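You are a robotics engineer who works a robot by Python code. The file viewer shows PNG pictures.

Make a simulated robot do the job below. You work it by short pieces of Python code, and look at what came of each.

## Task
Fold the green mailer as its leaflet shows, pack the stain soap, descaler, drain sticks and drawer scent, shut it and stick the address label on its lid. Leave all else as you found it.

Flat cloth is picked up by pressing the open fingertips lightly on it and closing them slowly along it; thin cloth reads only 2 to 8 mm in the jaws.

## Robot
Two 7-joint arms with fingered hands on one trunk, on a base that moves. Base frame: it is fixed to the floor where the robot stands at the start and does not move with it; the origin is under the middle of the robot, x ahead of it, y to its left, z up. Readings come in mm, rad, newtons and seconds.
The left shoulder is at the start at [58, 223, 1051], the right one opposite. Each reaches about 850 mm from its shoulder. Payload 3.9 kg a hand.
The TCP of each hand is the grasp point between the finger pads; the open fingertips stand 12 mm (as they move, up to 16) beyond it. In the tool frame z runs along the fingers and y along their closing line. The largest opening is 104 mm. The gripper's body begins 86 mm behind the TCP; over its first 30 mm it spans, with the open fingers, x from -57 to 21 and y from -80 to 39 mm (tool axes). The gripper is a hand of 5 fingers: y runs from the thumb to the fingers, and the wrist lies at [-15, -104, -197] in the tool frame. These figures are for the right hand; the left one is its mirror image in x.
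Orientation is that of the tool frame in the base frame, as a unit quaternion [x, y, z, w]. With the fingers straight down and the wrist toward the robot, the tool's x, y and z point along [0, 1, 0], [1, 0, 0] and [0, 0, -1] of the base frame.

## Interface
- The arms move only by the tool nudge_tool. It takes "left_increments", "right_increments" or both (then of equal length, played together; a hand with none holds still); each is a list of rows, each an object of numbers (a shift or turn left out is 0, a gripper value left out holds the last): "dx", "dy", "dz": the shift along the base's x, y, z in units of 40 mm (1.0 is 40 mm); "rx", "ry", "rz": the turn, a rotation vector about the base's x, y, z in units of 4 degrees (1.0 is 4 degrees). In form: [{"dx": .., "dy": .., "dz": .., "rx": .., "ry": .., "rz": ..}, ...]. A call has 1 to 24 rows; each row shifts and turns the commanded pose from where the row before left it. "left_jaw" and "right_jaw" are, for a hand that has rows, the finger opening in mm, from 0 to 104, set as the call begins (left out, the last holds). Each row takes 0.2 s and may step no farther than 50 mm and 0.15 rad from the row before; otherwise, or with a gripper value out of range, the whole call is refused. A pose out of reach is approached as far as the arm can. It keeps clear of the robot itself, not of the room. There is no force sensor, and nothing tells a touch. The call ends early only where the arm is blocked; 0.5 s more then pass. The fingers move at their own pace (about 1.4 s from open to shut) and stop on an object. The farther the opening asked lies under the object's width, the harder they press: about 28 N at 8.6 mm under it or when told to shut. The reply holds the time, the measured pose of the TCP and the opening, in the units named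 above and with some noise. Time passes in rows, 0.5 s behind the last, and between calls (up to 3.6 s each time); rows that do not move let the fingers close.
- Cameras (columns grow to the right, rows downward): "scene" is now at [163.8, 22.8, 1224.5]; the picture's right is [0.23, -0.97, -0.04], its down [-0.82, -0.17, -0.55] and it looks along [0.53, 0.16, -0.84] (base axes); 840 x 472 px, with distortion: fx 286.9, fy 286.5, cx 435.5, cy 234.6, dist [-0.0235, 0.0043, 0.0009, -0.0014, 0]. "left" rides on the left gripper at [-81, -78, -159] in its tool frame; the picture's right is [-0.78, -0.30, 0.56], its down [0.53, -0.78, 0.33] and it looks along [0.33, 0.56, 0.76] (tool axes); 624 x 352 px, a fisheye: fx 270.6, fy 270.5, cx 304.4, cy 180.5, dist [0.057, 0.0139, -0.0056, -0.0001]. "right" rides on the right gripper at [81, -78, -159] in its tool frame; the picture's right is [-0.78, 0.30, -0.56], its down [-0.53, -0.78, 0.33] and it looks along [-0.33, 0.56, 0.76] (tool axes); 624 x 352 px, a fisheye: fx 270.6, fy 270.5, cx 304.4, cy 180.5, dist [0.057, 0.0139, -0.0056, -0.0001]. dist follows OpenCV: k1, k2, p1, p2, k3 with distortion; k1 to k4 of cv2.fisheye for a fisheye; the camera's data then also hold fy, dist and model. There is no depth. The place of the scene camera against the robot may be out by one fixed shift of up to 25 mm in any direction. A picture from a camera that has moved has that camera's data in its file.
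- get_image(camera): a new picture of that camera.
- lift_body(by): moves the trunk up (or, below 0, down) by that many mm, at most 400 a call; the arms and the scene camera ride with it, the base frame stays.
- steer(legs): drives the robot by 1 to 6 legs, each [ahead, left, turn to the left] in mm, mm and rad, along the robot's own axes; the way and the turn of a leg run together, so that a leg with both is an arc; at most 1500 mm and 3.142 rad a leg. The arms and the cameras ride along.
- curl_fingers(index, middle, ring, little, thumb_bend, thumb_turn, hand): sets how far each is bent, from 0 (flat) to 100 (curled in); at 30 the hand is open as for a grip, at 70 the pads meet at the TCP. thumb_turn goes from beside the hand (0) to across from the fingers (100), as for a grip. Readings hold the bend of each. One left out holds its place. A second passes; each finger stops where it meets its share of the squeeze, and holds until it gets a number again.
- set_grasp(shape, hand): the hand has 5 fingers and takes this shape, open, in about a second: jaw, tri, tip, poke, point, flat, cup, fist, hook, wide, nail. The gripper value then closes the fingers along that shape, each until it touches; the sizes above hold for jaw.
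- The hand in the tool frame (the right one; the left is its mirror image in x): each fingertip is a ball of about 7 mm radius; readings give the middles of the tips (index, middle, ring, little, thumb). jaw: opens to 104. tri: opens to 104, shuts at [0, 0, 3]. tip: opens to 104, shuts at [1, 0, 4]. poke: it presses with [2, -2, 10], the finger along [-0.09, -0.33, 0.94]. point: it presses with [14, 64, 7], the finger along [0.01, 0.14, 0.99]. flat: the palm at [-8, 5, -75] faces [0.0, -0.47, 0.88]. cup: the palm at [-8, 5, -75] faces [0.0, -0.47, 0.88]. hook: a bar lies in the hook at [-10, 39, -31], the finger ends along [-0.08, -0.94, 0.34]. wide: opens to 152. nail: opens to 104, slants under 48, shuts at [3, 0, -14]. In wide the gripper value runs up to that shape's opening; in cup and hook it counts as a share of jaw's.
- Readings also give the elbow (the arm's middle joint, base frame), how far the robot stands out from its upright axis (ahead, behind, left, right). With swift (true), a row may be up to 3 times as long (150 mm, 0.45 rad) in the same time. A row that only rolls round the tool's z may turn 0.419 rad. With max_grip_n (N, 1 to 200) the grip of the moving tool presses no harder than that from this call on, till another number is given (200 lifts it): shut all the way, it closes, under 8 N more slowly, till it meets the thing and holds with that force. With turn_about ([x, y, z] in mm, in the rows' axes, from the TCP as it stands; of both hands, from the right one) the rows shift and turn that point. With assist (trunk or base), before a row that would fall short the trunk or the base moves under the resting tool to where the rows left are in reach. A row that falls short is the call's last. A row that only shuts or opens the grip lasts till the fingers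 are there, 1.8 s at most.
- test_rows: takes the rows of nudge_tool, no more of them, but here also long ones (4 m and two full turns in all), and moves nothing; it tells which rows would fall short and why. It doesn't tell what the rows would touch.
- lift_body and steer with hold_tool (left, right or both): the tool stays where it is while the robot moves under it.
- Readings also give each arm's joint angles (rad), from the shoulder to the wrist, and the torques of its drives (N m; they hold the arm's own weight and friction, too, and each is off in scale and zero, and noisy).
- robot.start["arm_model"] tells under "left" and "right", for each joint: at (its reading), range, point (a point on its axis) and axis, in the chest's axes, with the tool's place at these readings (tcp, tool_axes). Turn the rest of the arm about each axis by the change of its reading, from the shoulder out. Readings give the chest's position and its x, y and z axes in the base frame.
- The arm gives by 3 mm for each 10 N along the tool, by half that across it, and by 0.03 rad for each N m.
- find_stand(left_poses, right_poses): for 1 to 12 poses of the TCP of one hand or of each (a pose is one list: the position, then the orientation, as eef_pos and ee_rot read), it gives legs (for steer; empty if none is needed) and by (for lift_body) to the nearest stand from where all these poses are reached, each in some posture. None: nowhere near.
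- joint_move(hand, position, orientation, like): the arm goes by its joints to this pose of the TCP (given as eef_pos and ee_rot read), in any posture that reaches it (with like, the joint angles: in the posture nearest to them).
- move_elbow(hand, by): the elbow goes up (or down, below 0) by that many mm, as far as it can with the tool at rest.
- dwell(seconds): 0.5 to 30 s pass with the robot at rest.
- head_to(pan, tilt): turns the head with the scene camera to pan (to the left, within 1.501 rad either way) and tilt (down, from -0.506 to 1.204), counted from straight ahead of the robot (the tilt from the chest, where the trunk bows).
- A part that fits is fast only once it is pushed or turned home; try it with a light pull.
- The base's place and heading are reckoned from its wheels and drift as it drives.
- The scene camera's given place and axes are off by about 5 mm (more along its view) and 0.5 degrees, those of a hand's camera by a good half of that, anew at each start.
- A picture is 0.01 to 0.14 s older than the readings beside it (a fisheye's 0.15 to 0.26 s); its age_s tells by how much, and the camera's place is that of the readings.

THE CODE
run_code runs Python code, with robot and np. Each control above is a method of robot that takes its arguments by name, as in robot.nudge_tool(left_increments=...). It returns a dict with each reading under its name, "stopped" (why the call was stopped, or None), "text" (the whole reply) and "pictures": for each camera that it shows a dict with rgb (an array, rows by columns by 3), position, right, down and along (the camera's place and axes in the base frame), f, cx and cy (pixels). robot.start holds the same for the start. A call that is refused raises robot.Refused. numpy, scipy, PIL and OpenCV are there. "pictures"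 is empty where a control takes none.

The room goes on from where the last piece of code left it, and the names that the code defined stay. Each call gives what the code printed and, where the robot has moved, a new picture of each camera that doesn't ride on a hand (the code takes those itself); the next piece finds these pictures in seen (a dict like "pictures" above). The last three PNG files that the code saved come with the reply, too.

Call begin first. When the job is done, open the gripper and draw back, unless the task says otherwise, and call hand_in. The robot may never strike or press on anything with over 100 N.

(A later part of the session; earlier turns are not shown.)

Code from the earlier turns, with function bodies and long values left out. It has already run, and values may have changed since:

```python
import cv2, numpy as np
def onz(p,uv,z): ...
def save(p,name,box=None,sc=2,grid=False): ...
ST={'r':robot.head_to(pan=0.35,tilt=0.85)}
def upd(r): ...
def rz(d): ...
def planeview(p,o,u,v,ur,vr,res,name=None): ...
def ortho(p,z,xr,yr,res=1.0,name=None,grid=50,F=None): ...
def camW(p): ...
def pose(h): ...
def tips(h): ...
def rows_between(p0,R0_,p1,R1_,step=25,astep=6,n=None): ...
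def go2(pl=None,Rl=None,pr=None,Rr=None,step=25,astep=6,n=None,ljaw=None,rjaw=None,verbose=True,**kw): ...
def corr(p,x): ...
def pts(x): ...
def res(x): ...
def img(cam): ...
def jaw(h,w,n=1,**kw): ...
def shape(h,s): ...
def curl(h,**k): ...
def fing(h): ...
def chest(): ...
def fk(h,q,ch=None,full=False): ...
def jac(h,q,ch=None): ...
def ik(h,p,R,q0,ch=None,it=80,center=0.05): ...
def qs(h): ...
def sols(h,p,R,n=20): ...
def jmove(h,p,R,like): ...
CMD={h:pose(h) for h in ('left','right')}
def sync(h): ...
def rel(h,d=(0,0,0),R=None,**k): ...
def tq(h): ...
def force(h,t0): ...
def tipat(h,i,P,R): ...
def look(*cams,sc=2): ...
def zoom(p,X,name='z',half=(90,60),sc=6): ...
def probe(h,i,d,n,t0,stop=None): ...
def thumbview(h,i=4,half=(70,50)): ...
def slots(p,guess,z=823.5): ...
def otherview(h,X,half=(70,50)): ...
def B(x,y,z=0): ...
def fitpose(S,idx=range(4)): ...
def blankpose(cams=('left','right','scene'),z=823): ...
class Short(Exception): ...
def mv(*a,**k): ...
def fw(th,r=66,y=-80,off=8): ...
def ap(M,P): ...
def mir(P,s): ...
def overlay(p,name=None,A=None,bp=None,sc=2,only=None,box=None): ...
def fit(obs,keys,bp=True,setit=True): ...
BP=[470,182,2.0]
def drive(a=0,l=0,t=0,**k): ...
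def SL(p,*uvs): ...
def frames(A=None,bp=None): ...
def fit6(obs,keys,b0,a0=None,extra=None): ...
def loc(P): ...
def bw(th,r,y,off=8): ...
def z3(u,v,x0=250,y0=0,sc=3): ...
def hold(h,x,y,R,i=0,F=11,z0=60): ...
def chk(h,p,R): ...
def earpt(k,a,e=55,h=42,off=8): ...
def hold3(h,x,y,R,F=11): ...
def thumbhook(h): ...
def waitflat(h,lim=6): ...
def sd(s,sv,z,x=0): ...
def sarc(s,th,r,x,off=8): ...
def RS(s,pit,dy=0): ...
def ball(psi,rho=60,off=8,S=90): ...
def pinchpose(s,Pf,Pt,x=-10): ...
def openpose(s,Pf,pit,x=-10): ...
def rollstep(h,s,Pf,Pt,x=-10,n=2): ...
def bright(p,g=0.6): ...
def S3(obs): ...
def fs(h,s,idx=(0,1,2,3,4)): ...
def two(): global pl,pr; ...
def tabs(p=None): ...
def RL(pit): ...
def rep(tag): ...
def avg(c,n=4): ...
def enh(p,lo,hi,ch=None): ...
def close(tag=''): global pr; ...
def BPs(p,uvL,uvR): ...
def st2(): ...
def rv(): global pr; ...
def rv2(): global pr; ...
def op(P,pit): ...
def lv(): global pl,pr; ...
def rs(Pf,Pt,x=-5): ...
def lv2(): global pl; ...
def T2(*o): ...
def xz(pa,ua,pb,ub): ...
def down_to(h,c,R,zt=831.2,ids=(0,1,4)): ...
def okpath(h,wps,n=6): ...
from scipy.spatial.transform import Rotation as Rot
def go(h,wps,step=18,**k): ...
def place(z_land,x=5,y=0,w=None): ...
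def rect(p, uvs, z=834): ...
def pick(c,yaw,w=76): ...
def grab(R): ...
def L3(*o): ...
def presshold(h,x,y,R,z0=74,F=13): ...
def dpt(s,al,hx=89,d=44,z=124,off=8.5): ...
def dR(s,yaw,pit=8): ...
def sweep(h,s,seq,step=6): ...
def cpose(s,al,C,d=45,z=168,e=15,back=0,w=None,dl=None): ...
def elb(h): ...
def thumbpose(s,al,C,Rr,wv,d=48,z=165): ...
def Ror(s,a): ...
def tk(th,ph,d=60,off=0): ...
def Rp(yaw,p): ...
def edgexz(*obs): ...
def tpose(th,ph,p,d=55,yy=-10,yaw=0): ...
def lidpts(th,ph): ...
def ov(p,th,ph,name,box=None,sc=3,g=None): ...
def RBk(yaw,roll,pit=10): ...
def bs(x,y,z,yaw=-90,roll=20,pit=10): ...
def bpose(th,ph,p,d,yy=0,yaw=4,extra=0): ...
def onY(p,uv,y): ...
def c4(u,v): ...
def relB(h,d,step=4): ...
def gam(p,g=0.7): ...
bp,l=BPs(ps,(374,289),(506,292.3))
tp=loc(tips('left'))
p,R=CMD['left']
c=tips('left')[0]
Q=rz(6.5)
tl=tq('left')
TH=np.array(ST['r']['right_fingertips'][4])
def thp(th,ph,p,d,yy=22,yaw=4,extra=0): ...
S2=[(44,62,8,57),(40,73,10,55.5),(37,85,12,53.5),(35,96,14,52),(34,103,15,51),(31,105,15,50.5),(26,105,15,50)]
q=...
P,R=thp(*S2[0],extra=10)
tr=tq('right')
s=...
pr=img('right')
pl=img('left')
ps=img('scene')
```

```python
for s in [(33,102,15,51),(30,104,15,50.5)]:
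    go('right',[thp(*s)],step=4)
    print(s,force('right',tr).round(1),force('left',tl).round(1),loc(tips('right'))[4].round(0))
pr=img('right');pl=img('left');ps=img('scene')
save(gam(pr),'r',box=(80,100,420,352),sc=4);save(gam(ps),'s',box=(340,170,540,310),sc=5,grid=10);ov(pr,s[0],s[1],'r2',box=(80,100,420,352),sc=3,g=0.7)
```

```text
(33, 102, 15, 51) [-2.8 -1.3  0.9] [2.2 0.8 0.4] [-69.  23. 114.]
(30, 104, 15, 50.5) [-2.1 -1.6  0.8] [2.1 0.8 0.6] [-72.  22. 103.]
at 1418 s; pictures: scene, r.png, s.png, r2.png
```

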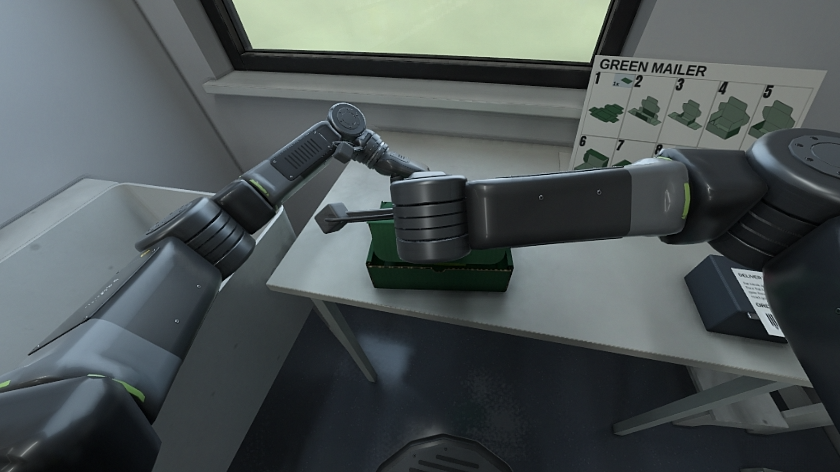

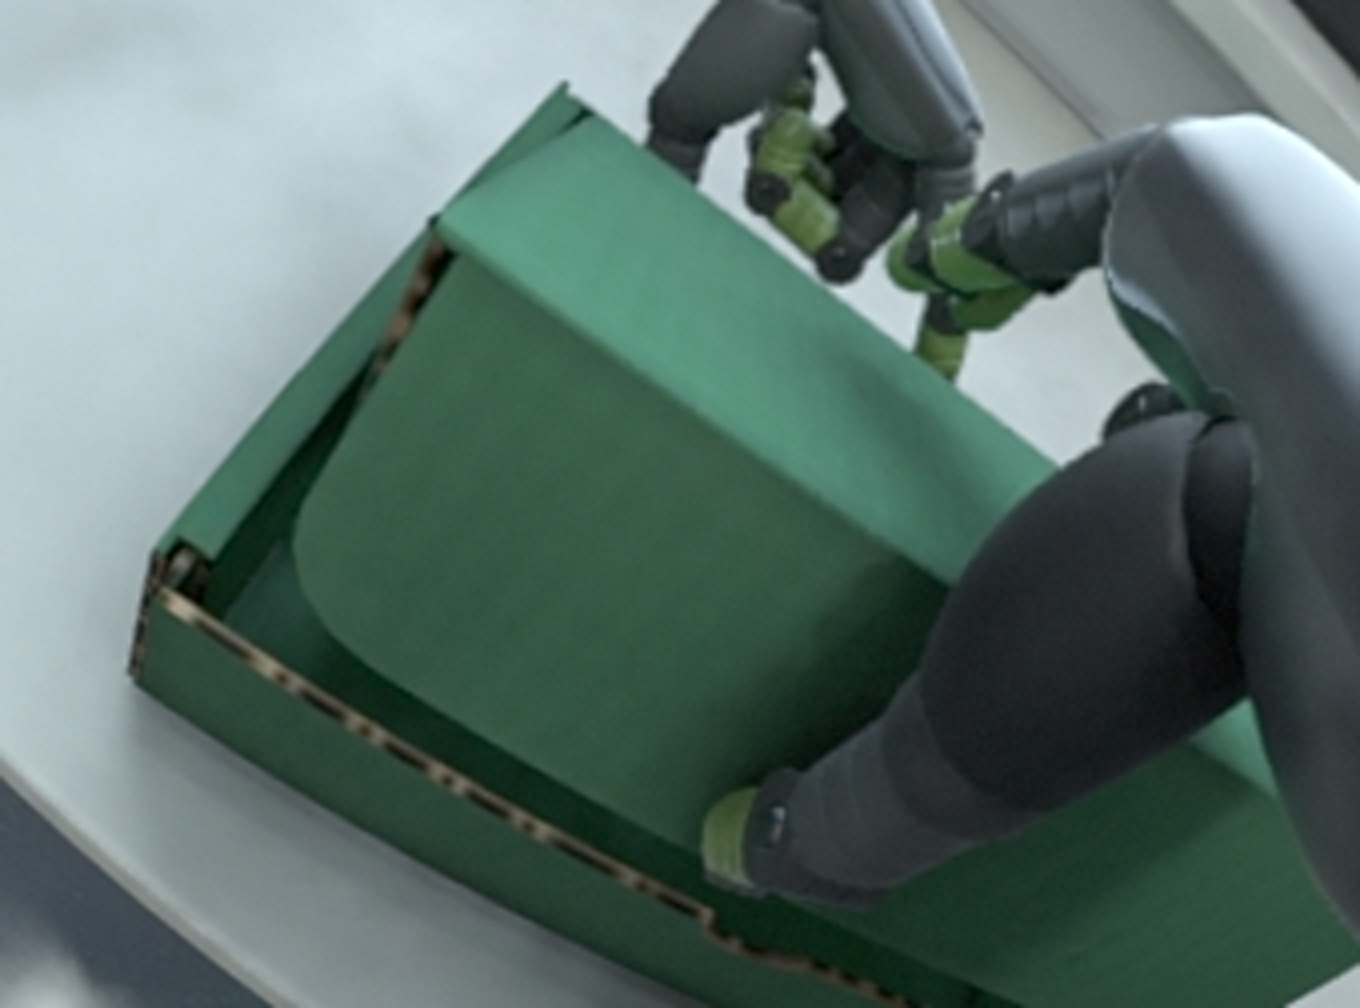

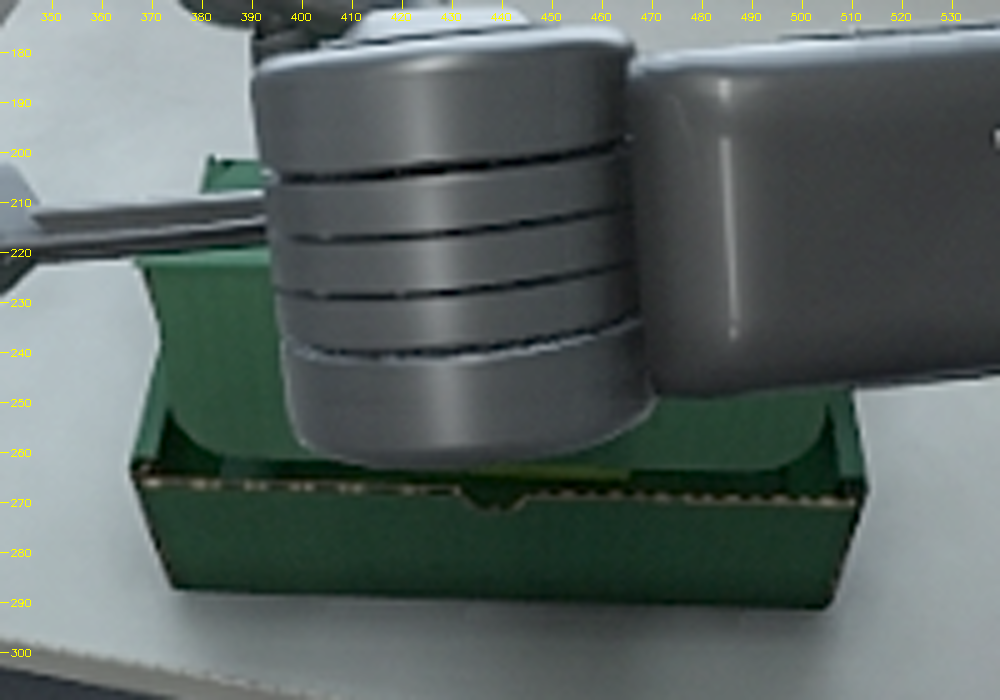

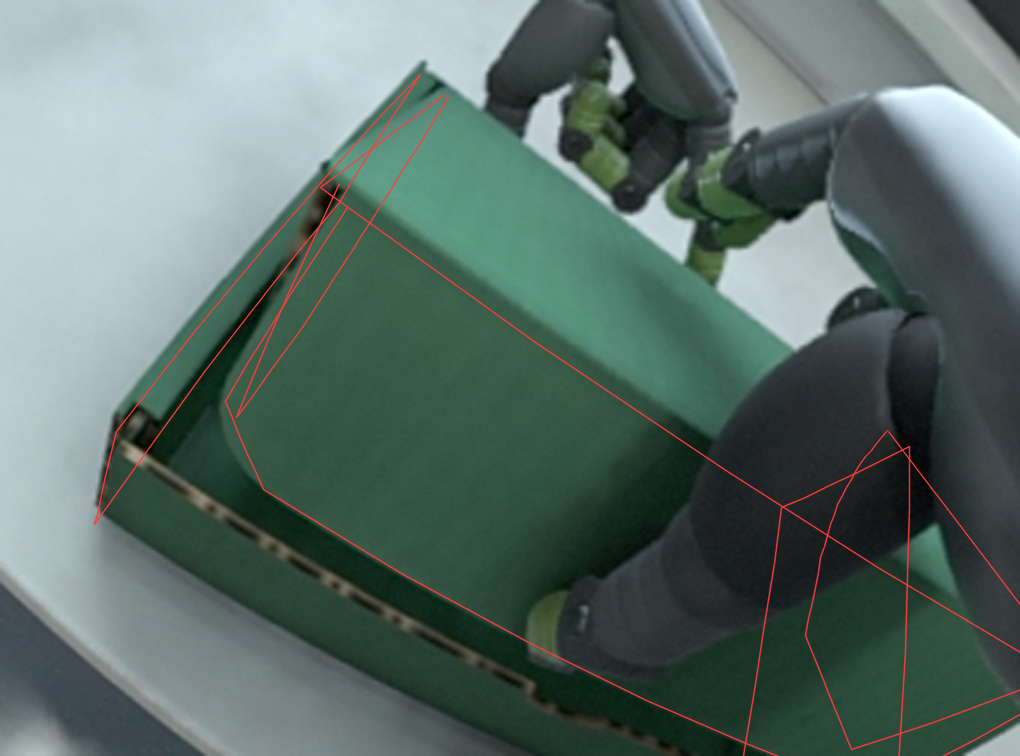

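```python
for s in [(27,103,15,50.5),(24,102,15,50.5)]:
    go('right',[thp(*s)],step=4)
    print(s,force('right',tr).round(1),force('left',tl).round(1),loc(tips('right'))[4].round(0))
pr=img('right');save(gam(pr),'r0',box=(80,100,420,352),sc=3)
relB('right',[-9,0,1],step=3)
upd(robot.dwell(seconds=1.0))
print(force('right',tr).round(1),force('left',tl).round(1),loc(tips('right'))[4].round(0))
pr=img('right');pl=img('left');ps=img('scene')
save(gam(pr),'r',box=(80,100,420,352),sc=3);save(gam(ps),'s',box=(340,170,540,310),sc=5,grid=10)
```

```text
(27, 103, 15, 50.5) [-1.5  0.1  0.4] [1.9 0.4 0.4] [-73.  21.  98.]
(24, 102, 15, 50.5) [-0.9 -0.2 -0.1] [2.  0.6 0.7] [-73.  22.  90.]
[-1.7 -1.4  0.4] [0.7 1.5 1.5] [-83.  20.  88.]
at 1426 s; pictures: scene, r0.png, r.png, s.png
```

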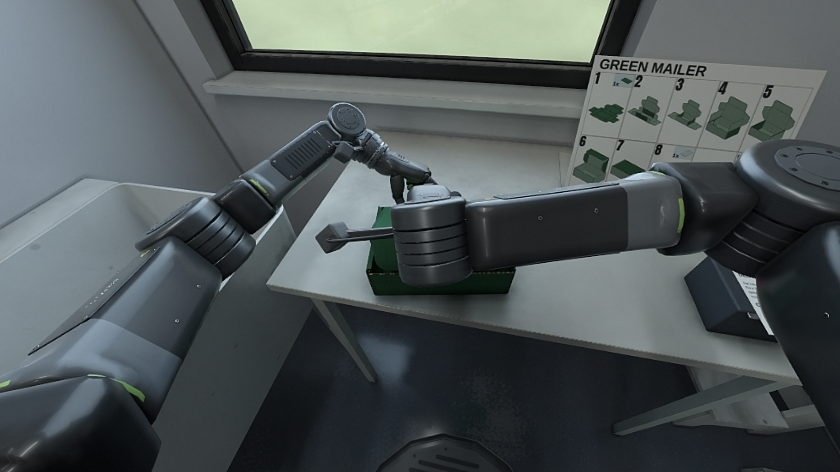

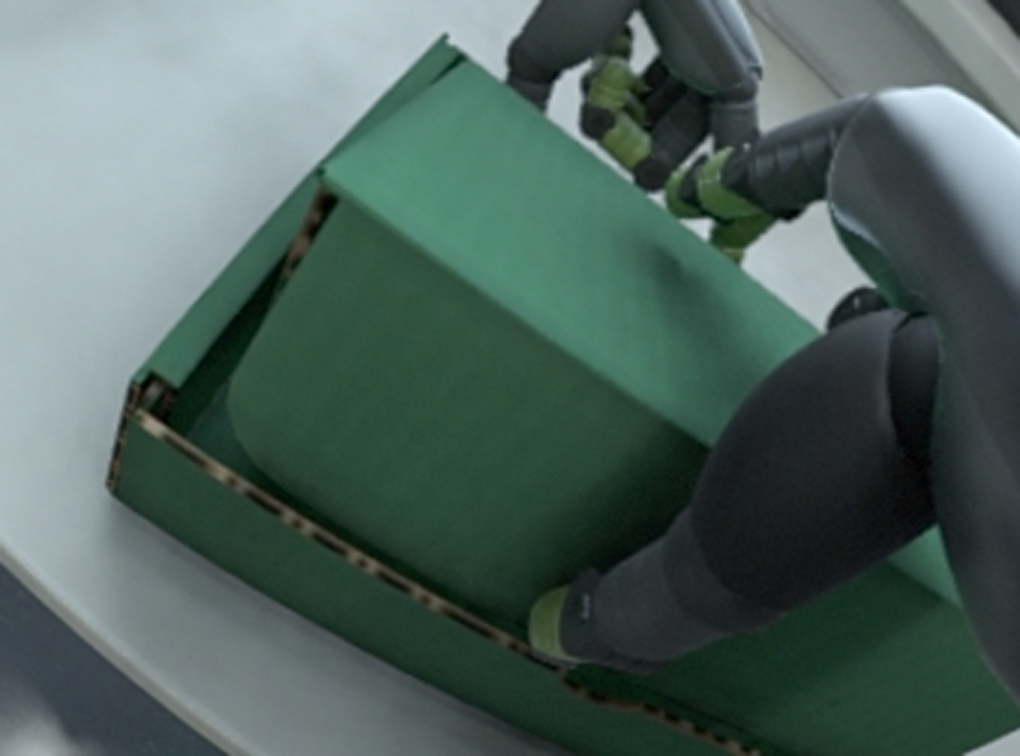

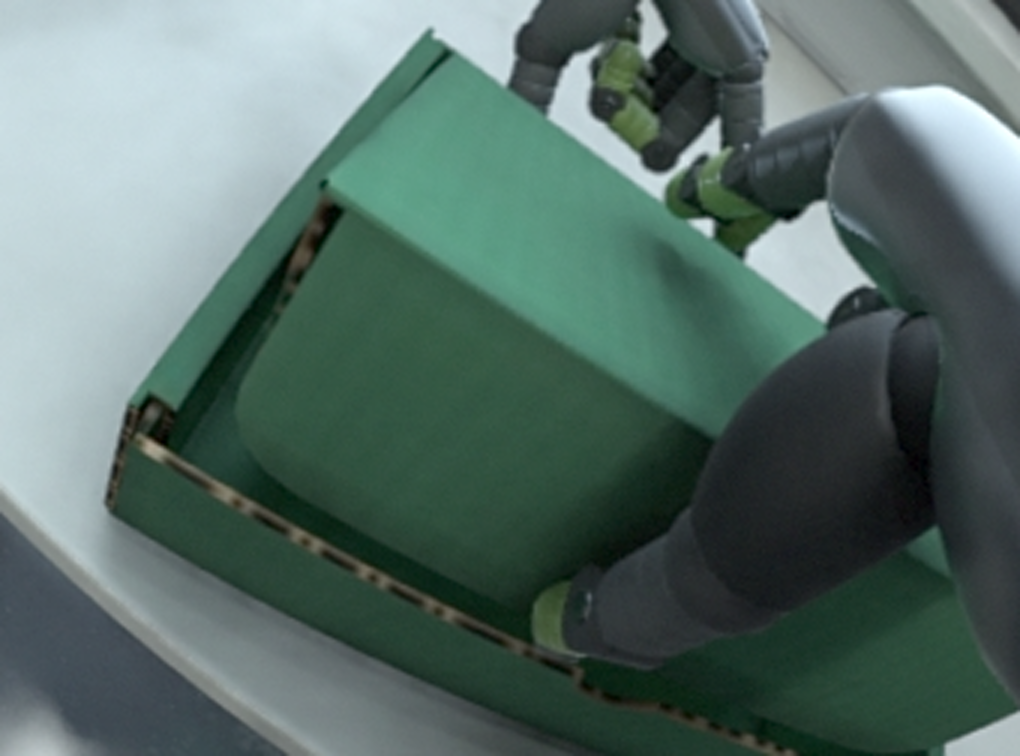

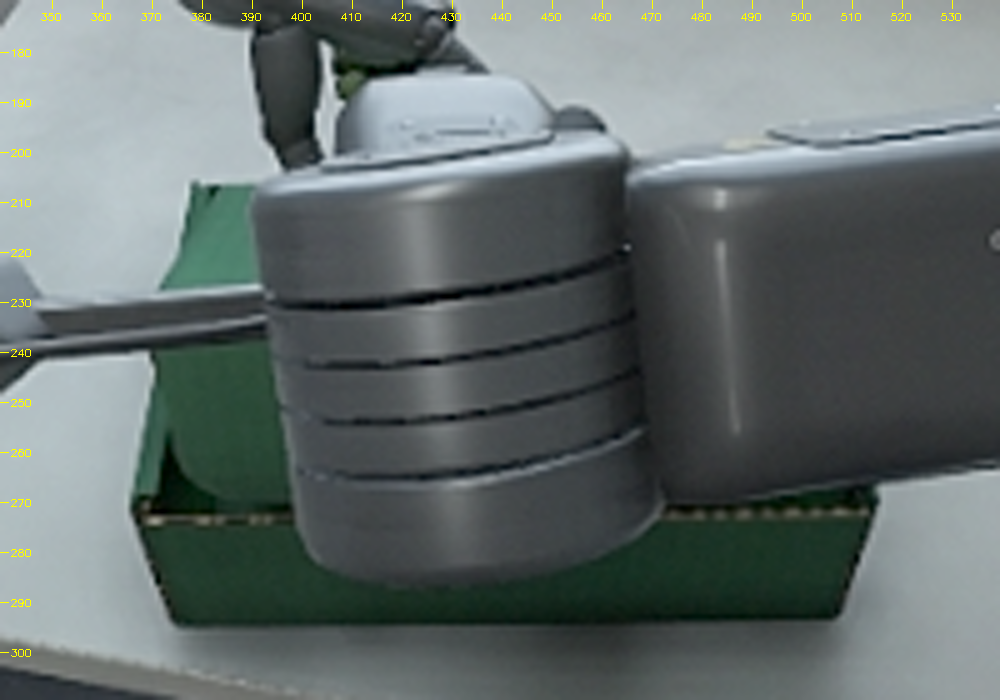

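```python
def c3(u,v): return (80+u/3-.33,100+v/3-.33)
def s5(u,v): return (340+u/5-.4,170+v/5-.4)
print(BPs(ps,s5(172,625),s5(840,617)))
bp,l=BPs(ps,s5(172,625),s5(840,617));BP[:]=[bp[0]-1.5,bp[1]+1.5,bp[2]-0.3]
print('tip',edgexz((ps,[s5(230,500),s5(280,501)]),(pr,[c3(300,497),c3(400,557),c3(500,610)])))
print('wall',edgexz((ps,[s5(180,519),s5(280,519),s5(800,512)]),(pr,[c3(170,459),c3(330,557),c3(500,641)])))
print('crease',L3((pr,c3(327,183)),(ps,s5(152,318))))
print(loc(tips('right')).round(0).tolist(),loc(tips('left'))[[0,4]].round(0).tolist())
ov(pl,23,104,'l',sc=2);ov(pr,23,104,'r2',box=(80,100,420,352),sc=3,g=0.7)
```

```text
([np.float64(483.0), np.float64(161.9), np.float64(11.7)], np.float64(244.25050696878031))
tip (array([-70.3,  71.3]), array([ 0.2, -0.2,  0.7, -0.1, -0.5]))
wall (array([-77.9,  72.3]), array([-0.1, -0.3,  0.4,  0.3, -0.3,  0. ]))
crease ([-28.4, 112.9, 114.0], [1.2, 1.2])
[[35.0, 35.0, 116.0], [39.0, 17.0, 116.0], [-40.0, -1.0, 155.0], [-43.0, -13.0, 161.0], [-73.0, 23.0, 88.0]] [[95.0, -20.0, 51.0], [89.0, 58.0, 38.0]]
at 1426 s; pictures: l.png, r2.png
```

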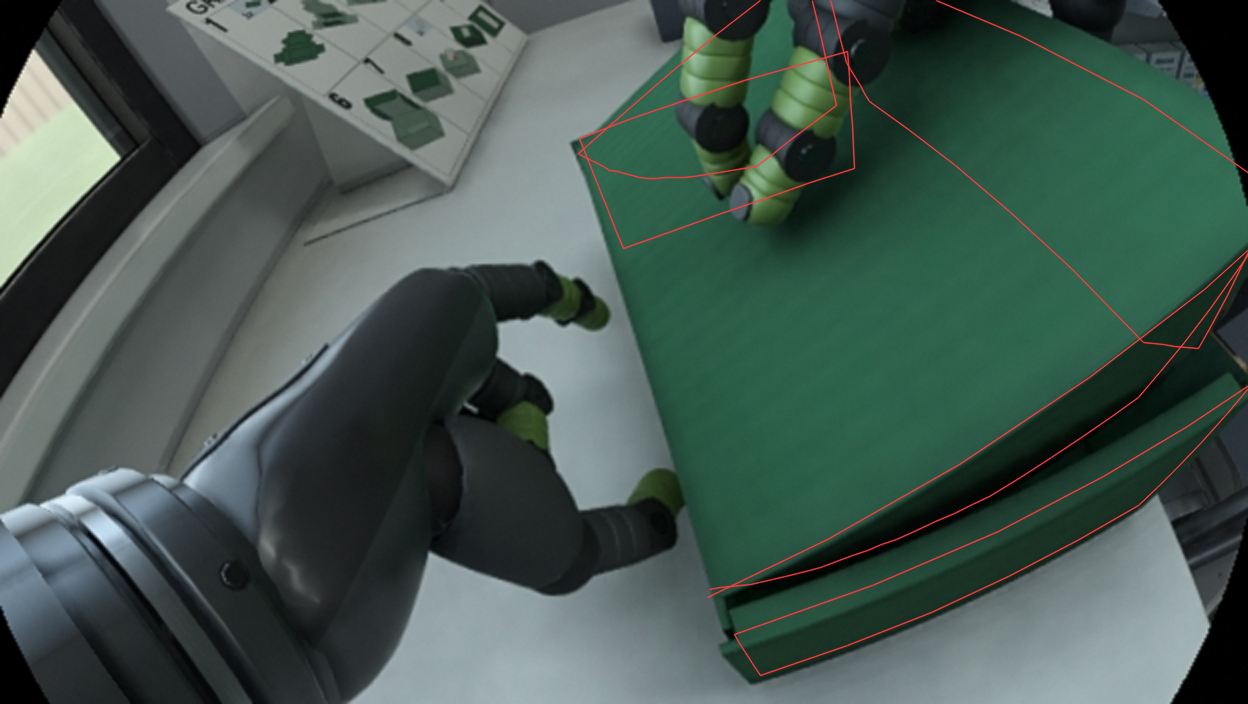

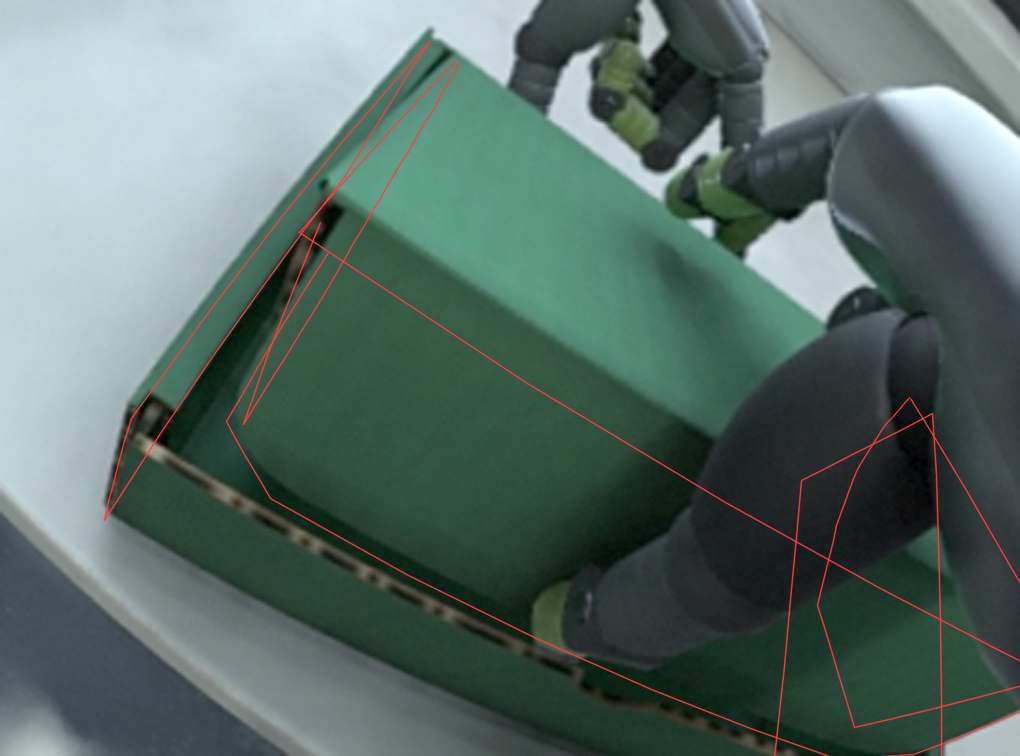

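```python
def rotabout(h,c,Q,d=(0,0,0),step=4):
    p,R=CMD[h];go(h,[(c+Q.apply(p-c)+rz(BP[2]).apply(d),Q*R)],step=step)
def pit(a): return Rot.from_rotvec(rz(BP[2]).apply([0,1,0])*np.radians(a))
for a,d in ((4,(0,0,-3)),(4,(-1,0,0))):
    rotabout('right',tips('right')[4],pit(a),d)
    print(force('right',tr).round(1),force('left',tl).round(1),loc(tips('right'))[[0,1,4]].round(0).tolist())
pr=img('right');pl=img('left');ps=img('scene')
save(gam(pr),'r',box=(80,100,420,352),sc=3);save(gam(ps),'s',box=(340,170,540,310),sc=5,grid=10);ov(pl,19,102,'l',sc=2)
```

```text
[ 1.2  0.3 -1.3] [-0.3 -0.5  0.1] [[37.0, 37.0, 107.0], [41.0, 19.0, 107.0], [-73.0, 26.0, 87.0]]
[ 1.8 -0.5  5.4] [0.1 0.2 0.7] [[42.0, 35.0, 103.0], [44.0, 18.0, 103.0], [-73.0, 25.0, 89.0]]
at 1430 s; pictures: scene, r.png, s.png, l.png
```

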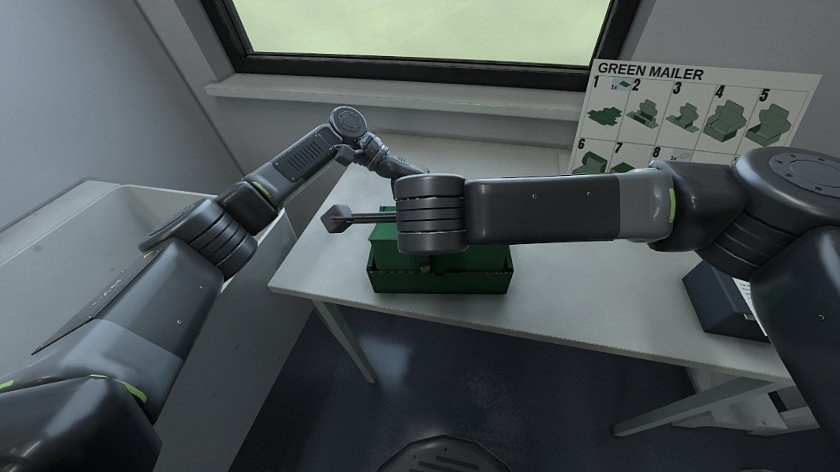

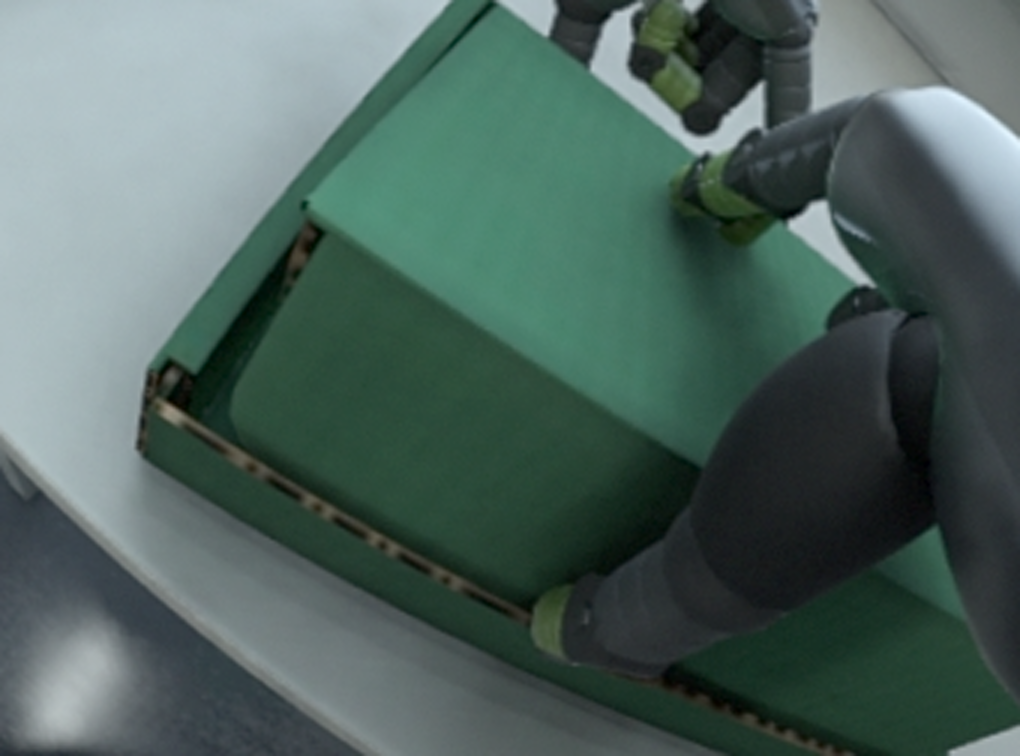

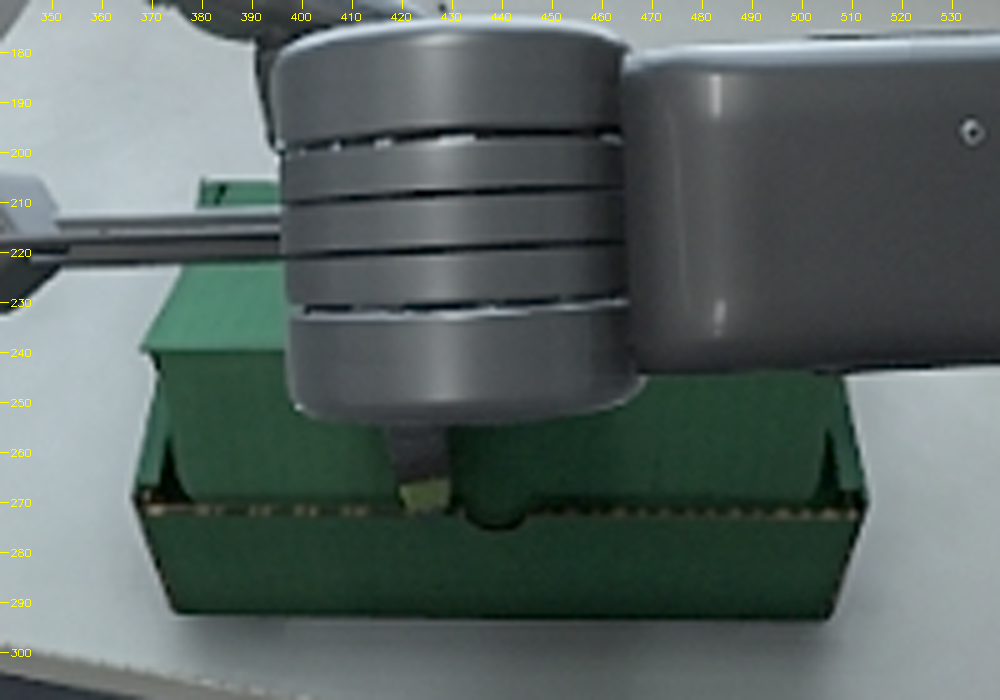

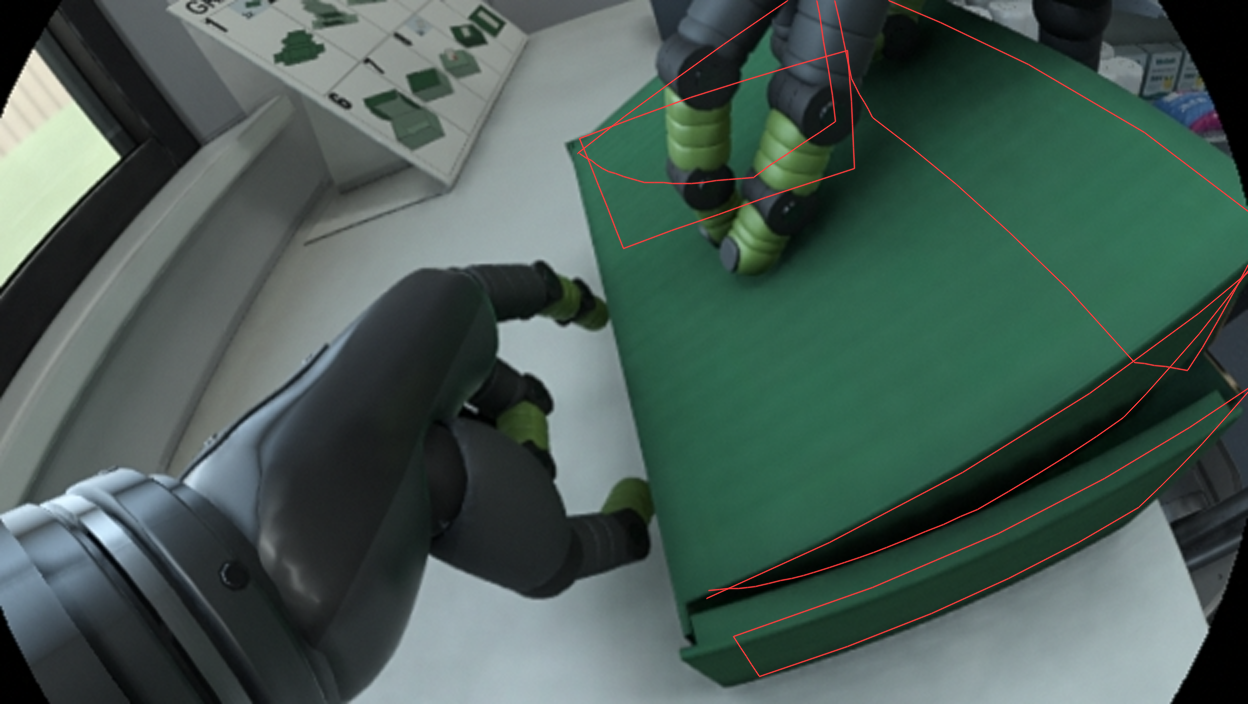

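```python
curl('right',thumb_bend=18)
print(loc(tips('right'))[[0,1,4]].round(0).tolist())
curl('left',thumb_bend=50)
relB('left',[12,25,12],step=8)
relB('right',[0,0,10],step=4)
upd(robot.dwell(seconds=1.5))
print(loc(tips('right'))[[0,1,4]].round(0).tolist(),force('right',tr).round(1))
pr=img('right');pl=img('left');ps=img('scene')
save(gam(pr),'r',box=(80,100,420,352),sc=3);save(gam(ps),'s',box=(340,170,540,310),sc=5,grid=10);save(gam(pl),'l',sc=2)
```

```text
[[42.0, 37.0, 102.0], [45.0, 18.0, 103.0], [-89.0, 22.0, 91.0]]
[[36.0, 37.0, 106.0], [43.0, 18.0, 107.0], [-86.0, 24.0, 98.0]] [ 1.2  0.1 -1. ]
at 1438 s; pictures: scene, r.png, s.png, l.png
```

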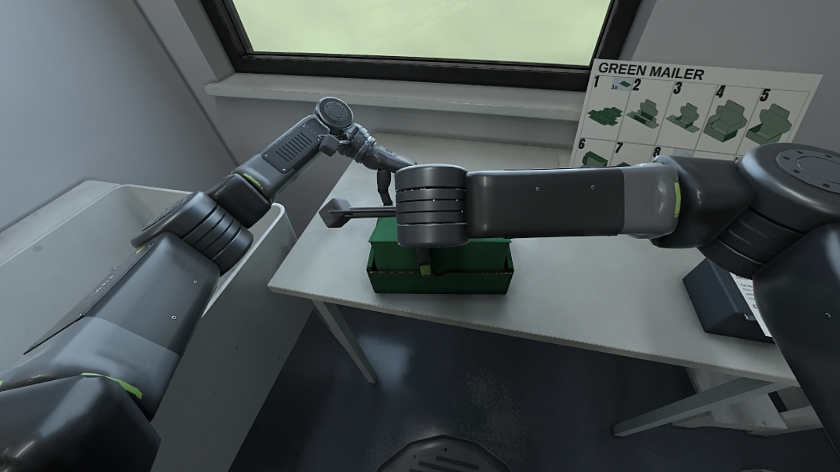

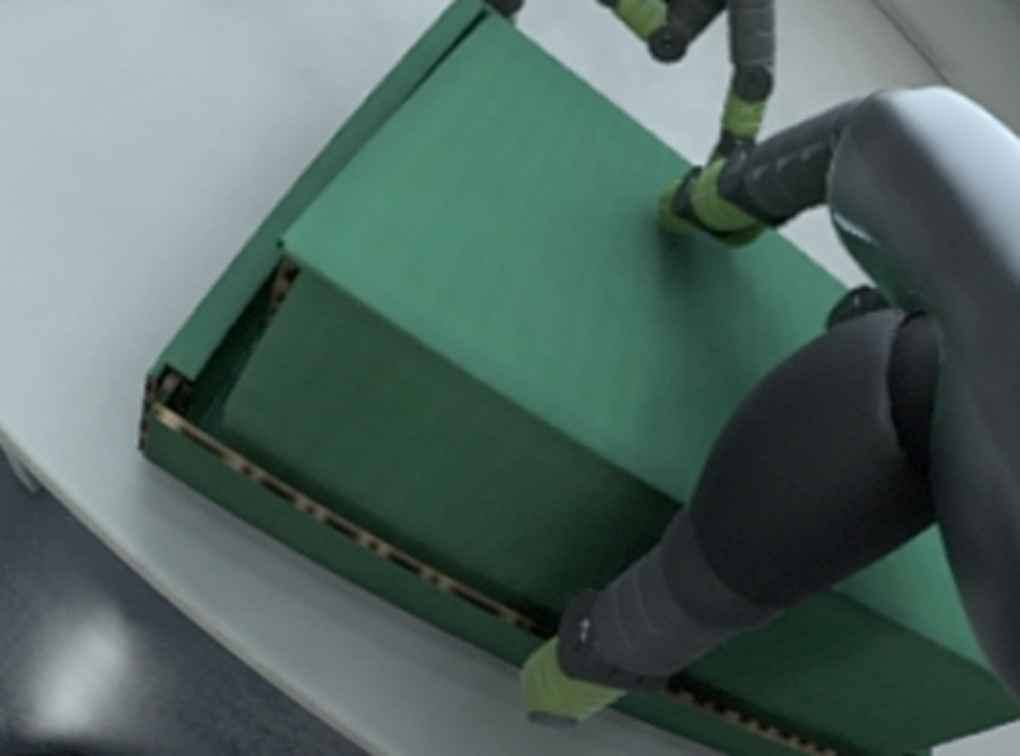

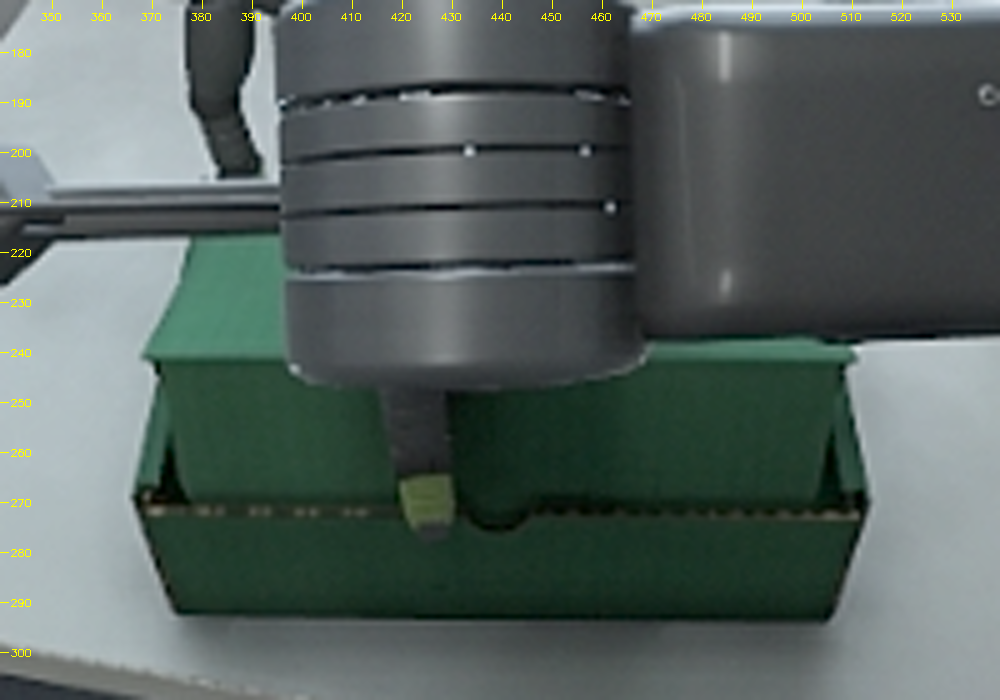

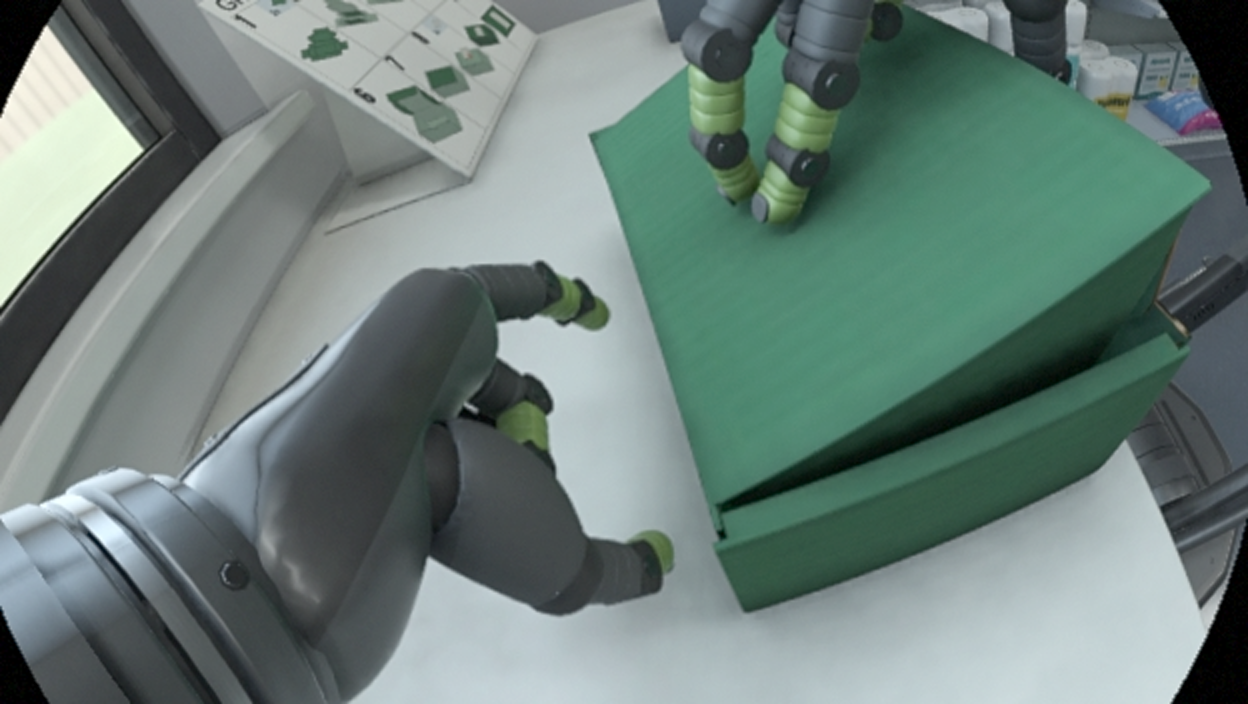

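```python
bp,l=BPs(ps,s5(175,615),s5(833,619));print(bp,l);BP[:]=[bp[0]-1.5,bp[1]+1.5,bp[2]-0.3]
relB('right',[0,0,60],step=14)
shape('right','tri');jaw('right',0,n=7,max_grip_n=20)
RP=Rp(60,0)
go('right',[(B(-42,0,170),RP),(B(-42,0,140),RP)],step=14)
upd(robot.dwell(seconds=0.5));tr=tq('right')
for z,x in ((125,-42),(115,-44),(105,-46),(96,-47.5),(91,-48),(88,-48),(85.5,-48),(83,-48),(81,-48)):
    go('right',[(B(x,0,z),RP)],step=5);f=force('right',tr);print(z,loc(tips('right'))[[0,1,4]].round(0).tolist(),f.round(1))
    if f[2]>13: break
pr=img('right');pl=img('left');ps=img('scene')
save(gam(pr),'r',sc=2);save(gam(ps),'s',box=(340,170,540,310),sc=5,grid=10);save(gam(pl),'l',sc=2)
```

```text
[np.float64(488.0), np.float64(162.7), np.float64(10.5)] 243.85847505438548
125 [[-51.0, 2.0, 126.0], [-36.0, -11.0, 130.0], [-37.0, 8.0, 131.0]] [ 0.2 -1.9  1.2]
115 [[-54.0, 1.0, 116.0], [-38.0, -12.0, 119.0], [-39.0, 8.0, 120.0]] [-0.4 -1.3  0.7]
105 [[-57.0, 2.0, 106.0], [-41.0, -11.0, 109.0], [-42.0, 8.0, 111.0]] [ 0.7 -1.6  0.5]
96 [[-58.0, 3.0, 97.0], [-42.0, -10.0, 100.0], [-43.0, 10.0, 102.0]] [-0.1 -2.3  1.9]
91 [[-58.0, 2.0, 92.0], [-42.0, -11.0, 95.0], [-43.0, 9.0, 97.0]] [ 0.3 -0.7 -0.1]
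88 [[-59.0, 2.0, 87.0], [-42.0, -10.0, 92.0], [-44.0, 9.0, 94.0]] [-0.5 -1.1  0.6]
85.5 [[-58.0, 2.0, 83.0], [-42.0, -11.0, 88.0], [-43.0, 9.0, 89.0]] [-0.4 -0.7 -0.1]
83 [[-58.0, 2.0, 84.0], [-42.0, -11.0, 87.0], [-43.0, 8.0, 89.0]] [ 0.7 -0.6  2.6]
81 [[-57.0, 2.0, 83.0], [-42.0, -11.0, 87.0], [-43.0, 9.0, 89.0]] [ 0.  -0.5  4.7]
at 1456 s; pictures: scene, r.png, s.png, l.png
```

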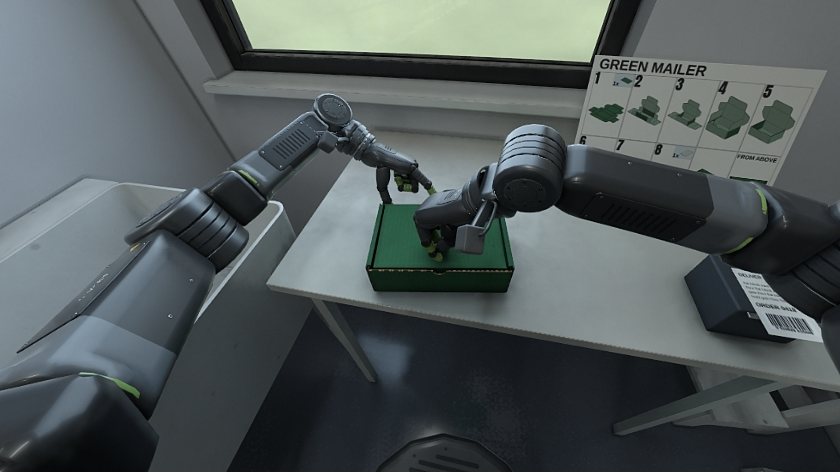

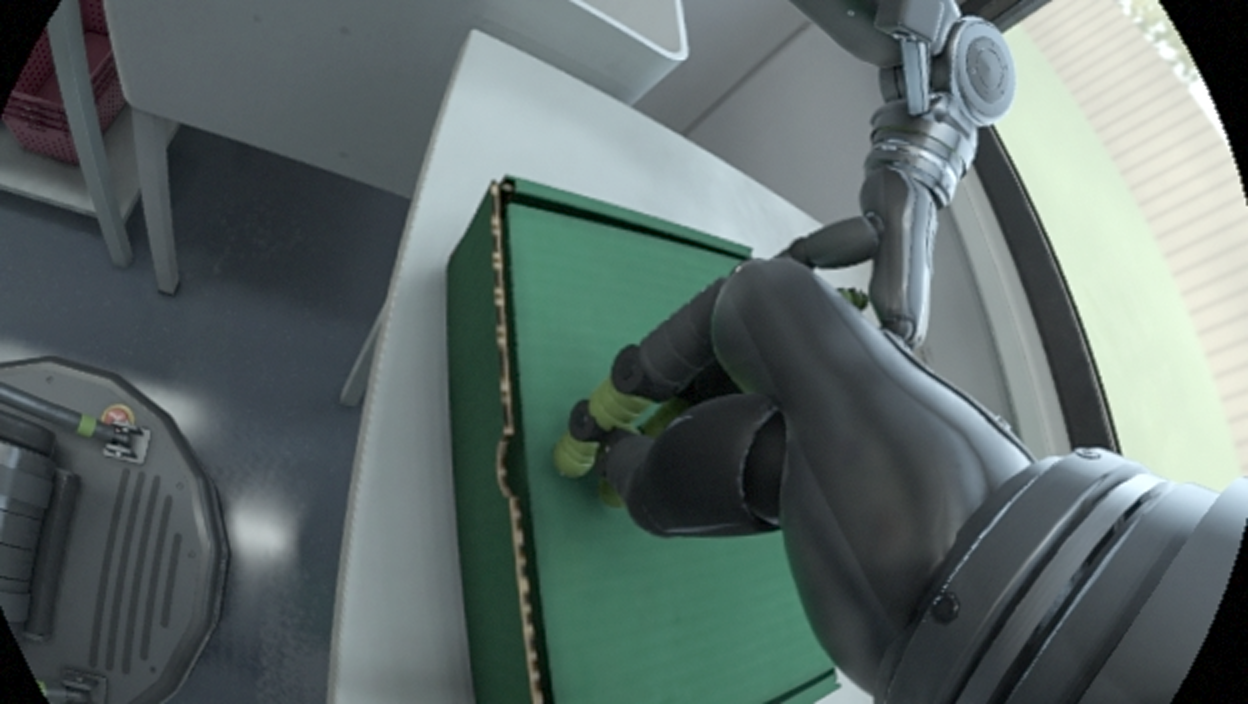

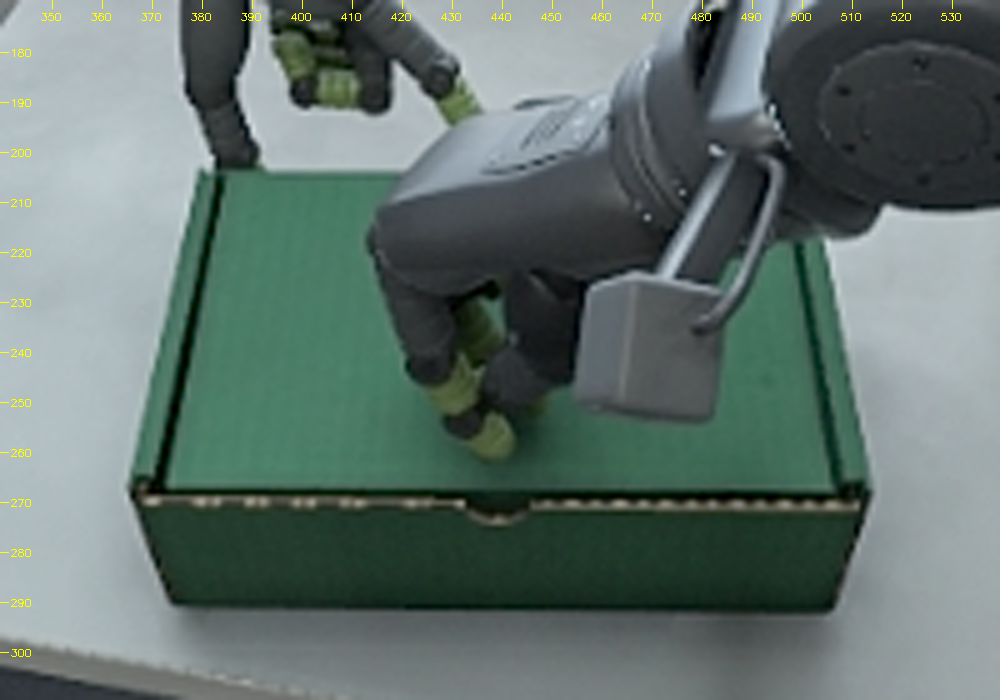

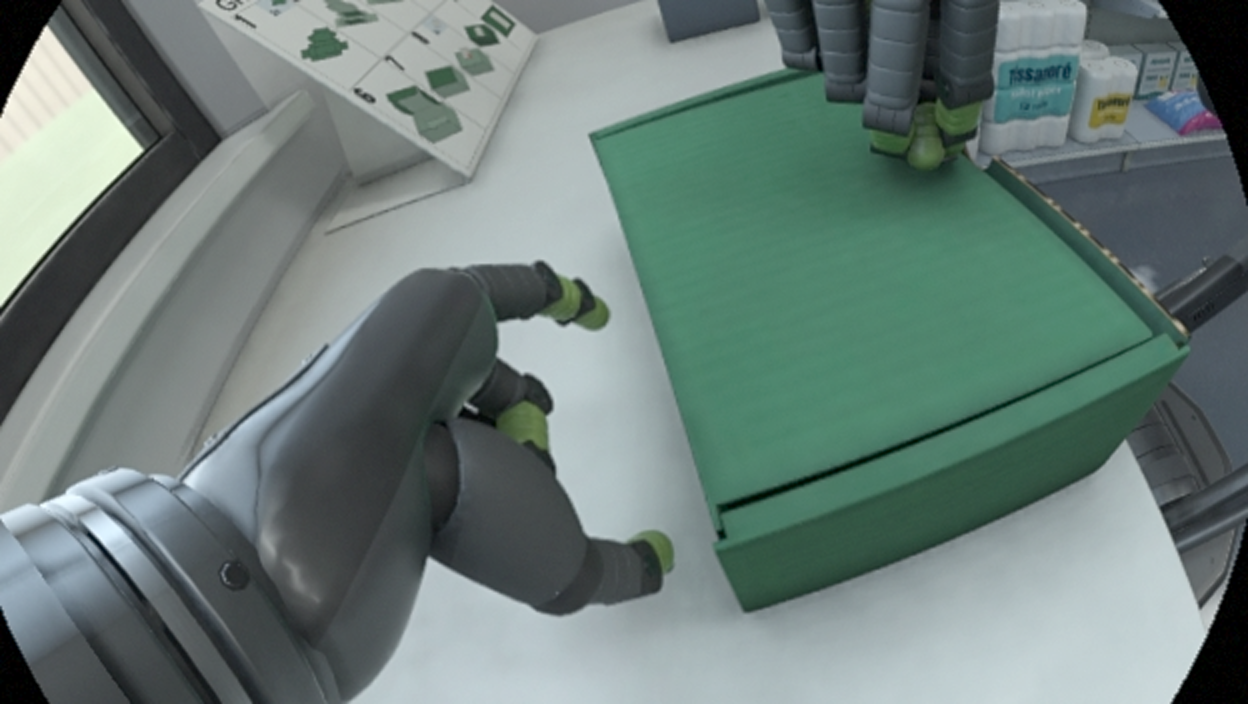

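```python
for z in (79,77,75):
    go('right',[(B(-48,0,z),RP)],step=5);f=force('right',tr);print(z,loc(tips('right'))[[0,1,4]].round(0).tolist(),f.round(1))
    if f[2]>10: break
upd(robot.dwell(seconds=0.8))
pl0=img('left')
go('right',[(B(-48,0,100),RP),(B(-30,-150,190),Rp(70,0))],step=14)
jaw('right',60,n=2,max_grip_n=200)
upd(robot.dwell(seconds=5))
pr=img('right');pl=img('left');ps=img('scene')
save(gam(ps),'s',box=(340,170,540,310),sc=5,grid=10);save(np.hstack([gam(pl0)[20:260,400:624],gam(pl)[20:260,400:624]]),'l',sc=3);save(gam(pr),'r',sc=2)
```

```text
79 [[-57.0, 2.0, 83.0], [-42.0, -10.0, 87.0], [-43.0, 10.0, 89.0]] [-0.8 -0.3  8.2]
77 [[-58.0, 2.0, 83.0], [-42.0, -9.0, 87.0], [-43.0, 11.0, 88.0]] [-1.8 -0.1 12.1]
at 1468 s; pictures: scene, s.png, l.png, r.png
```

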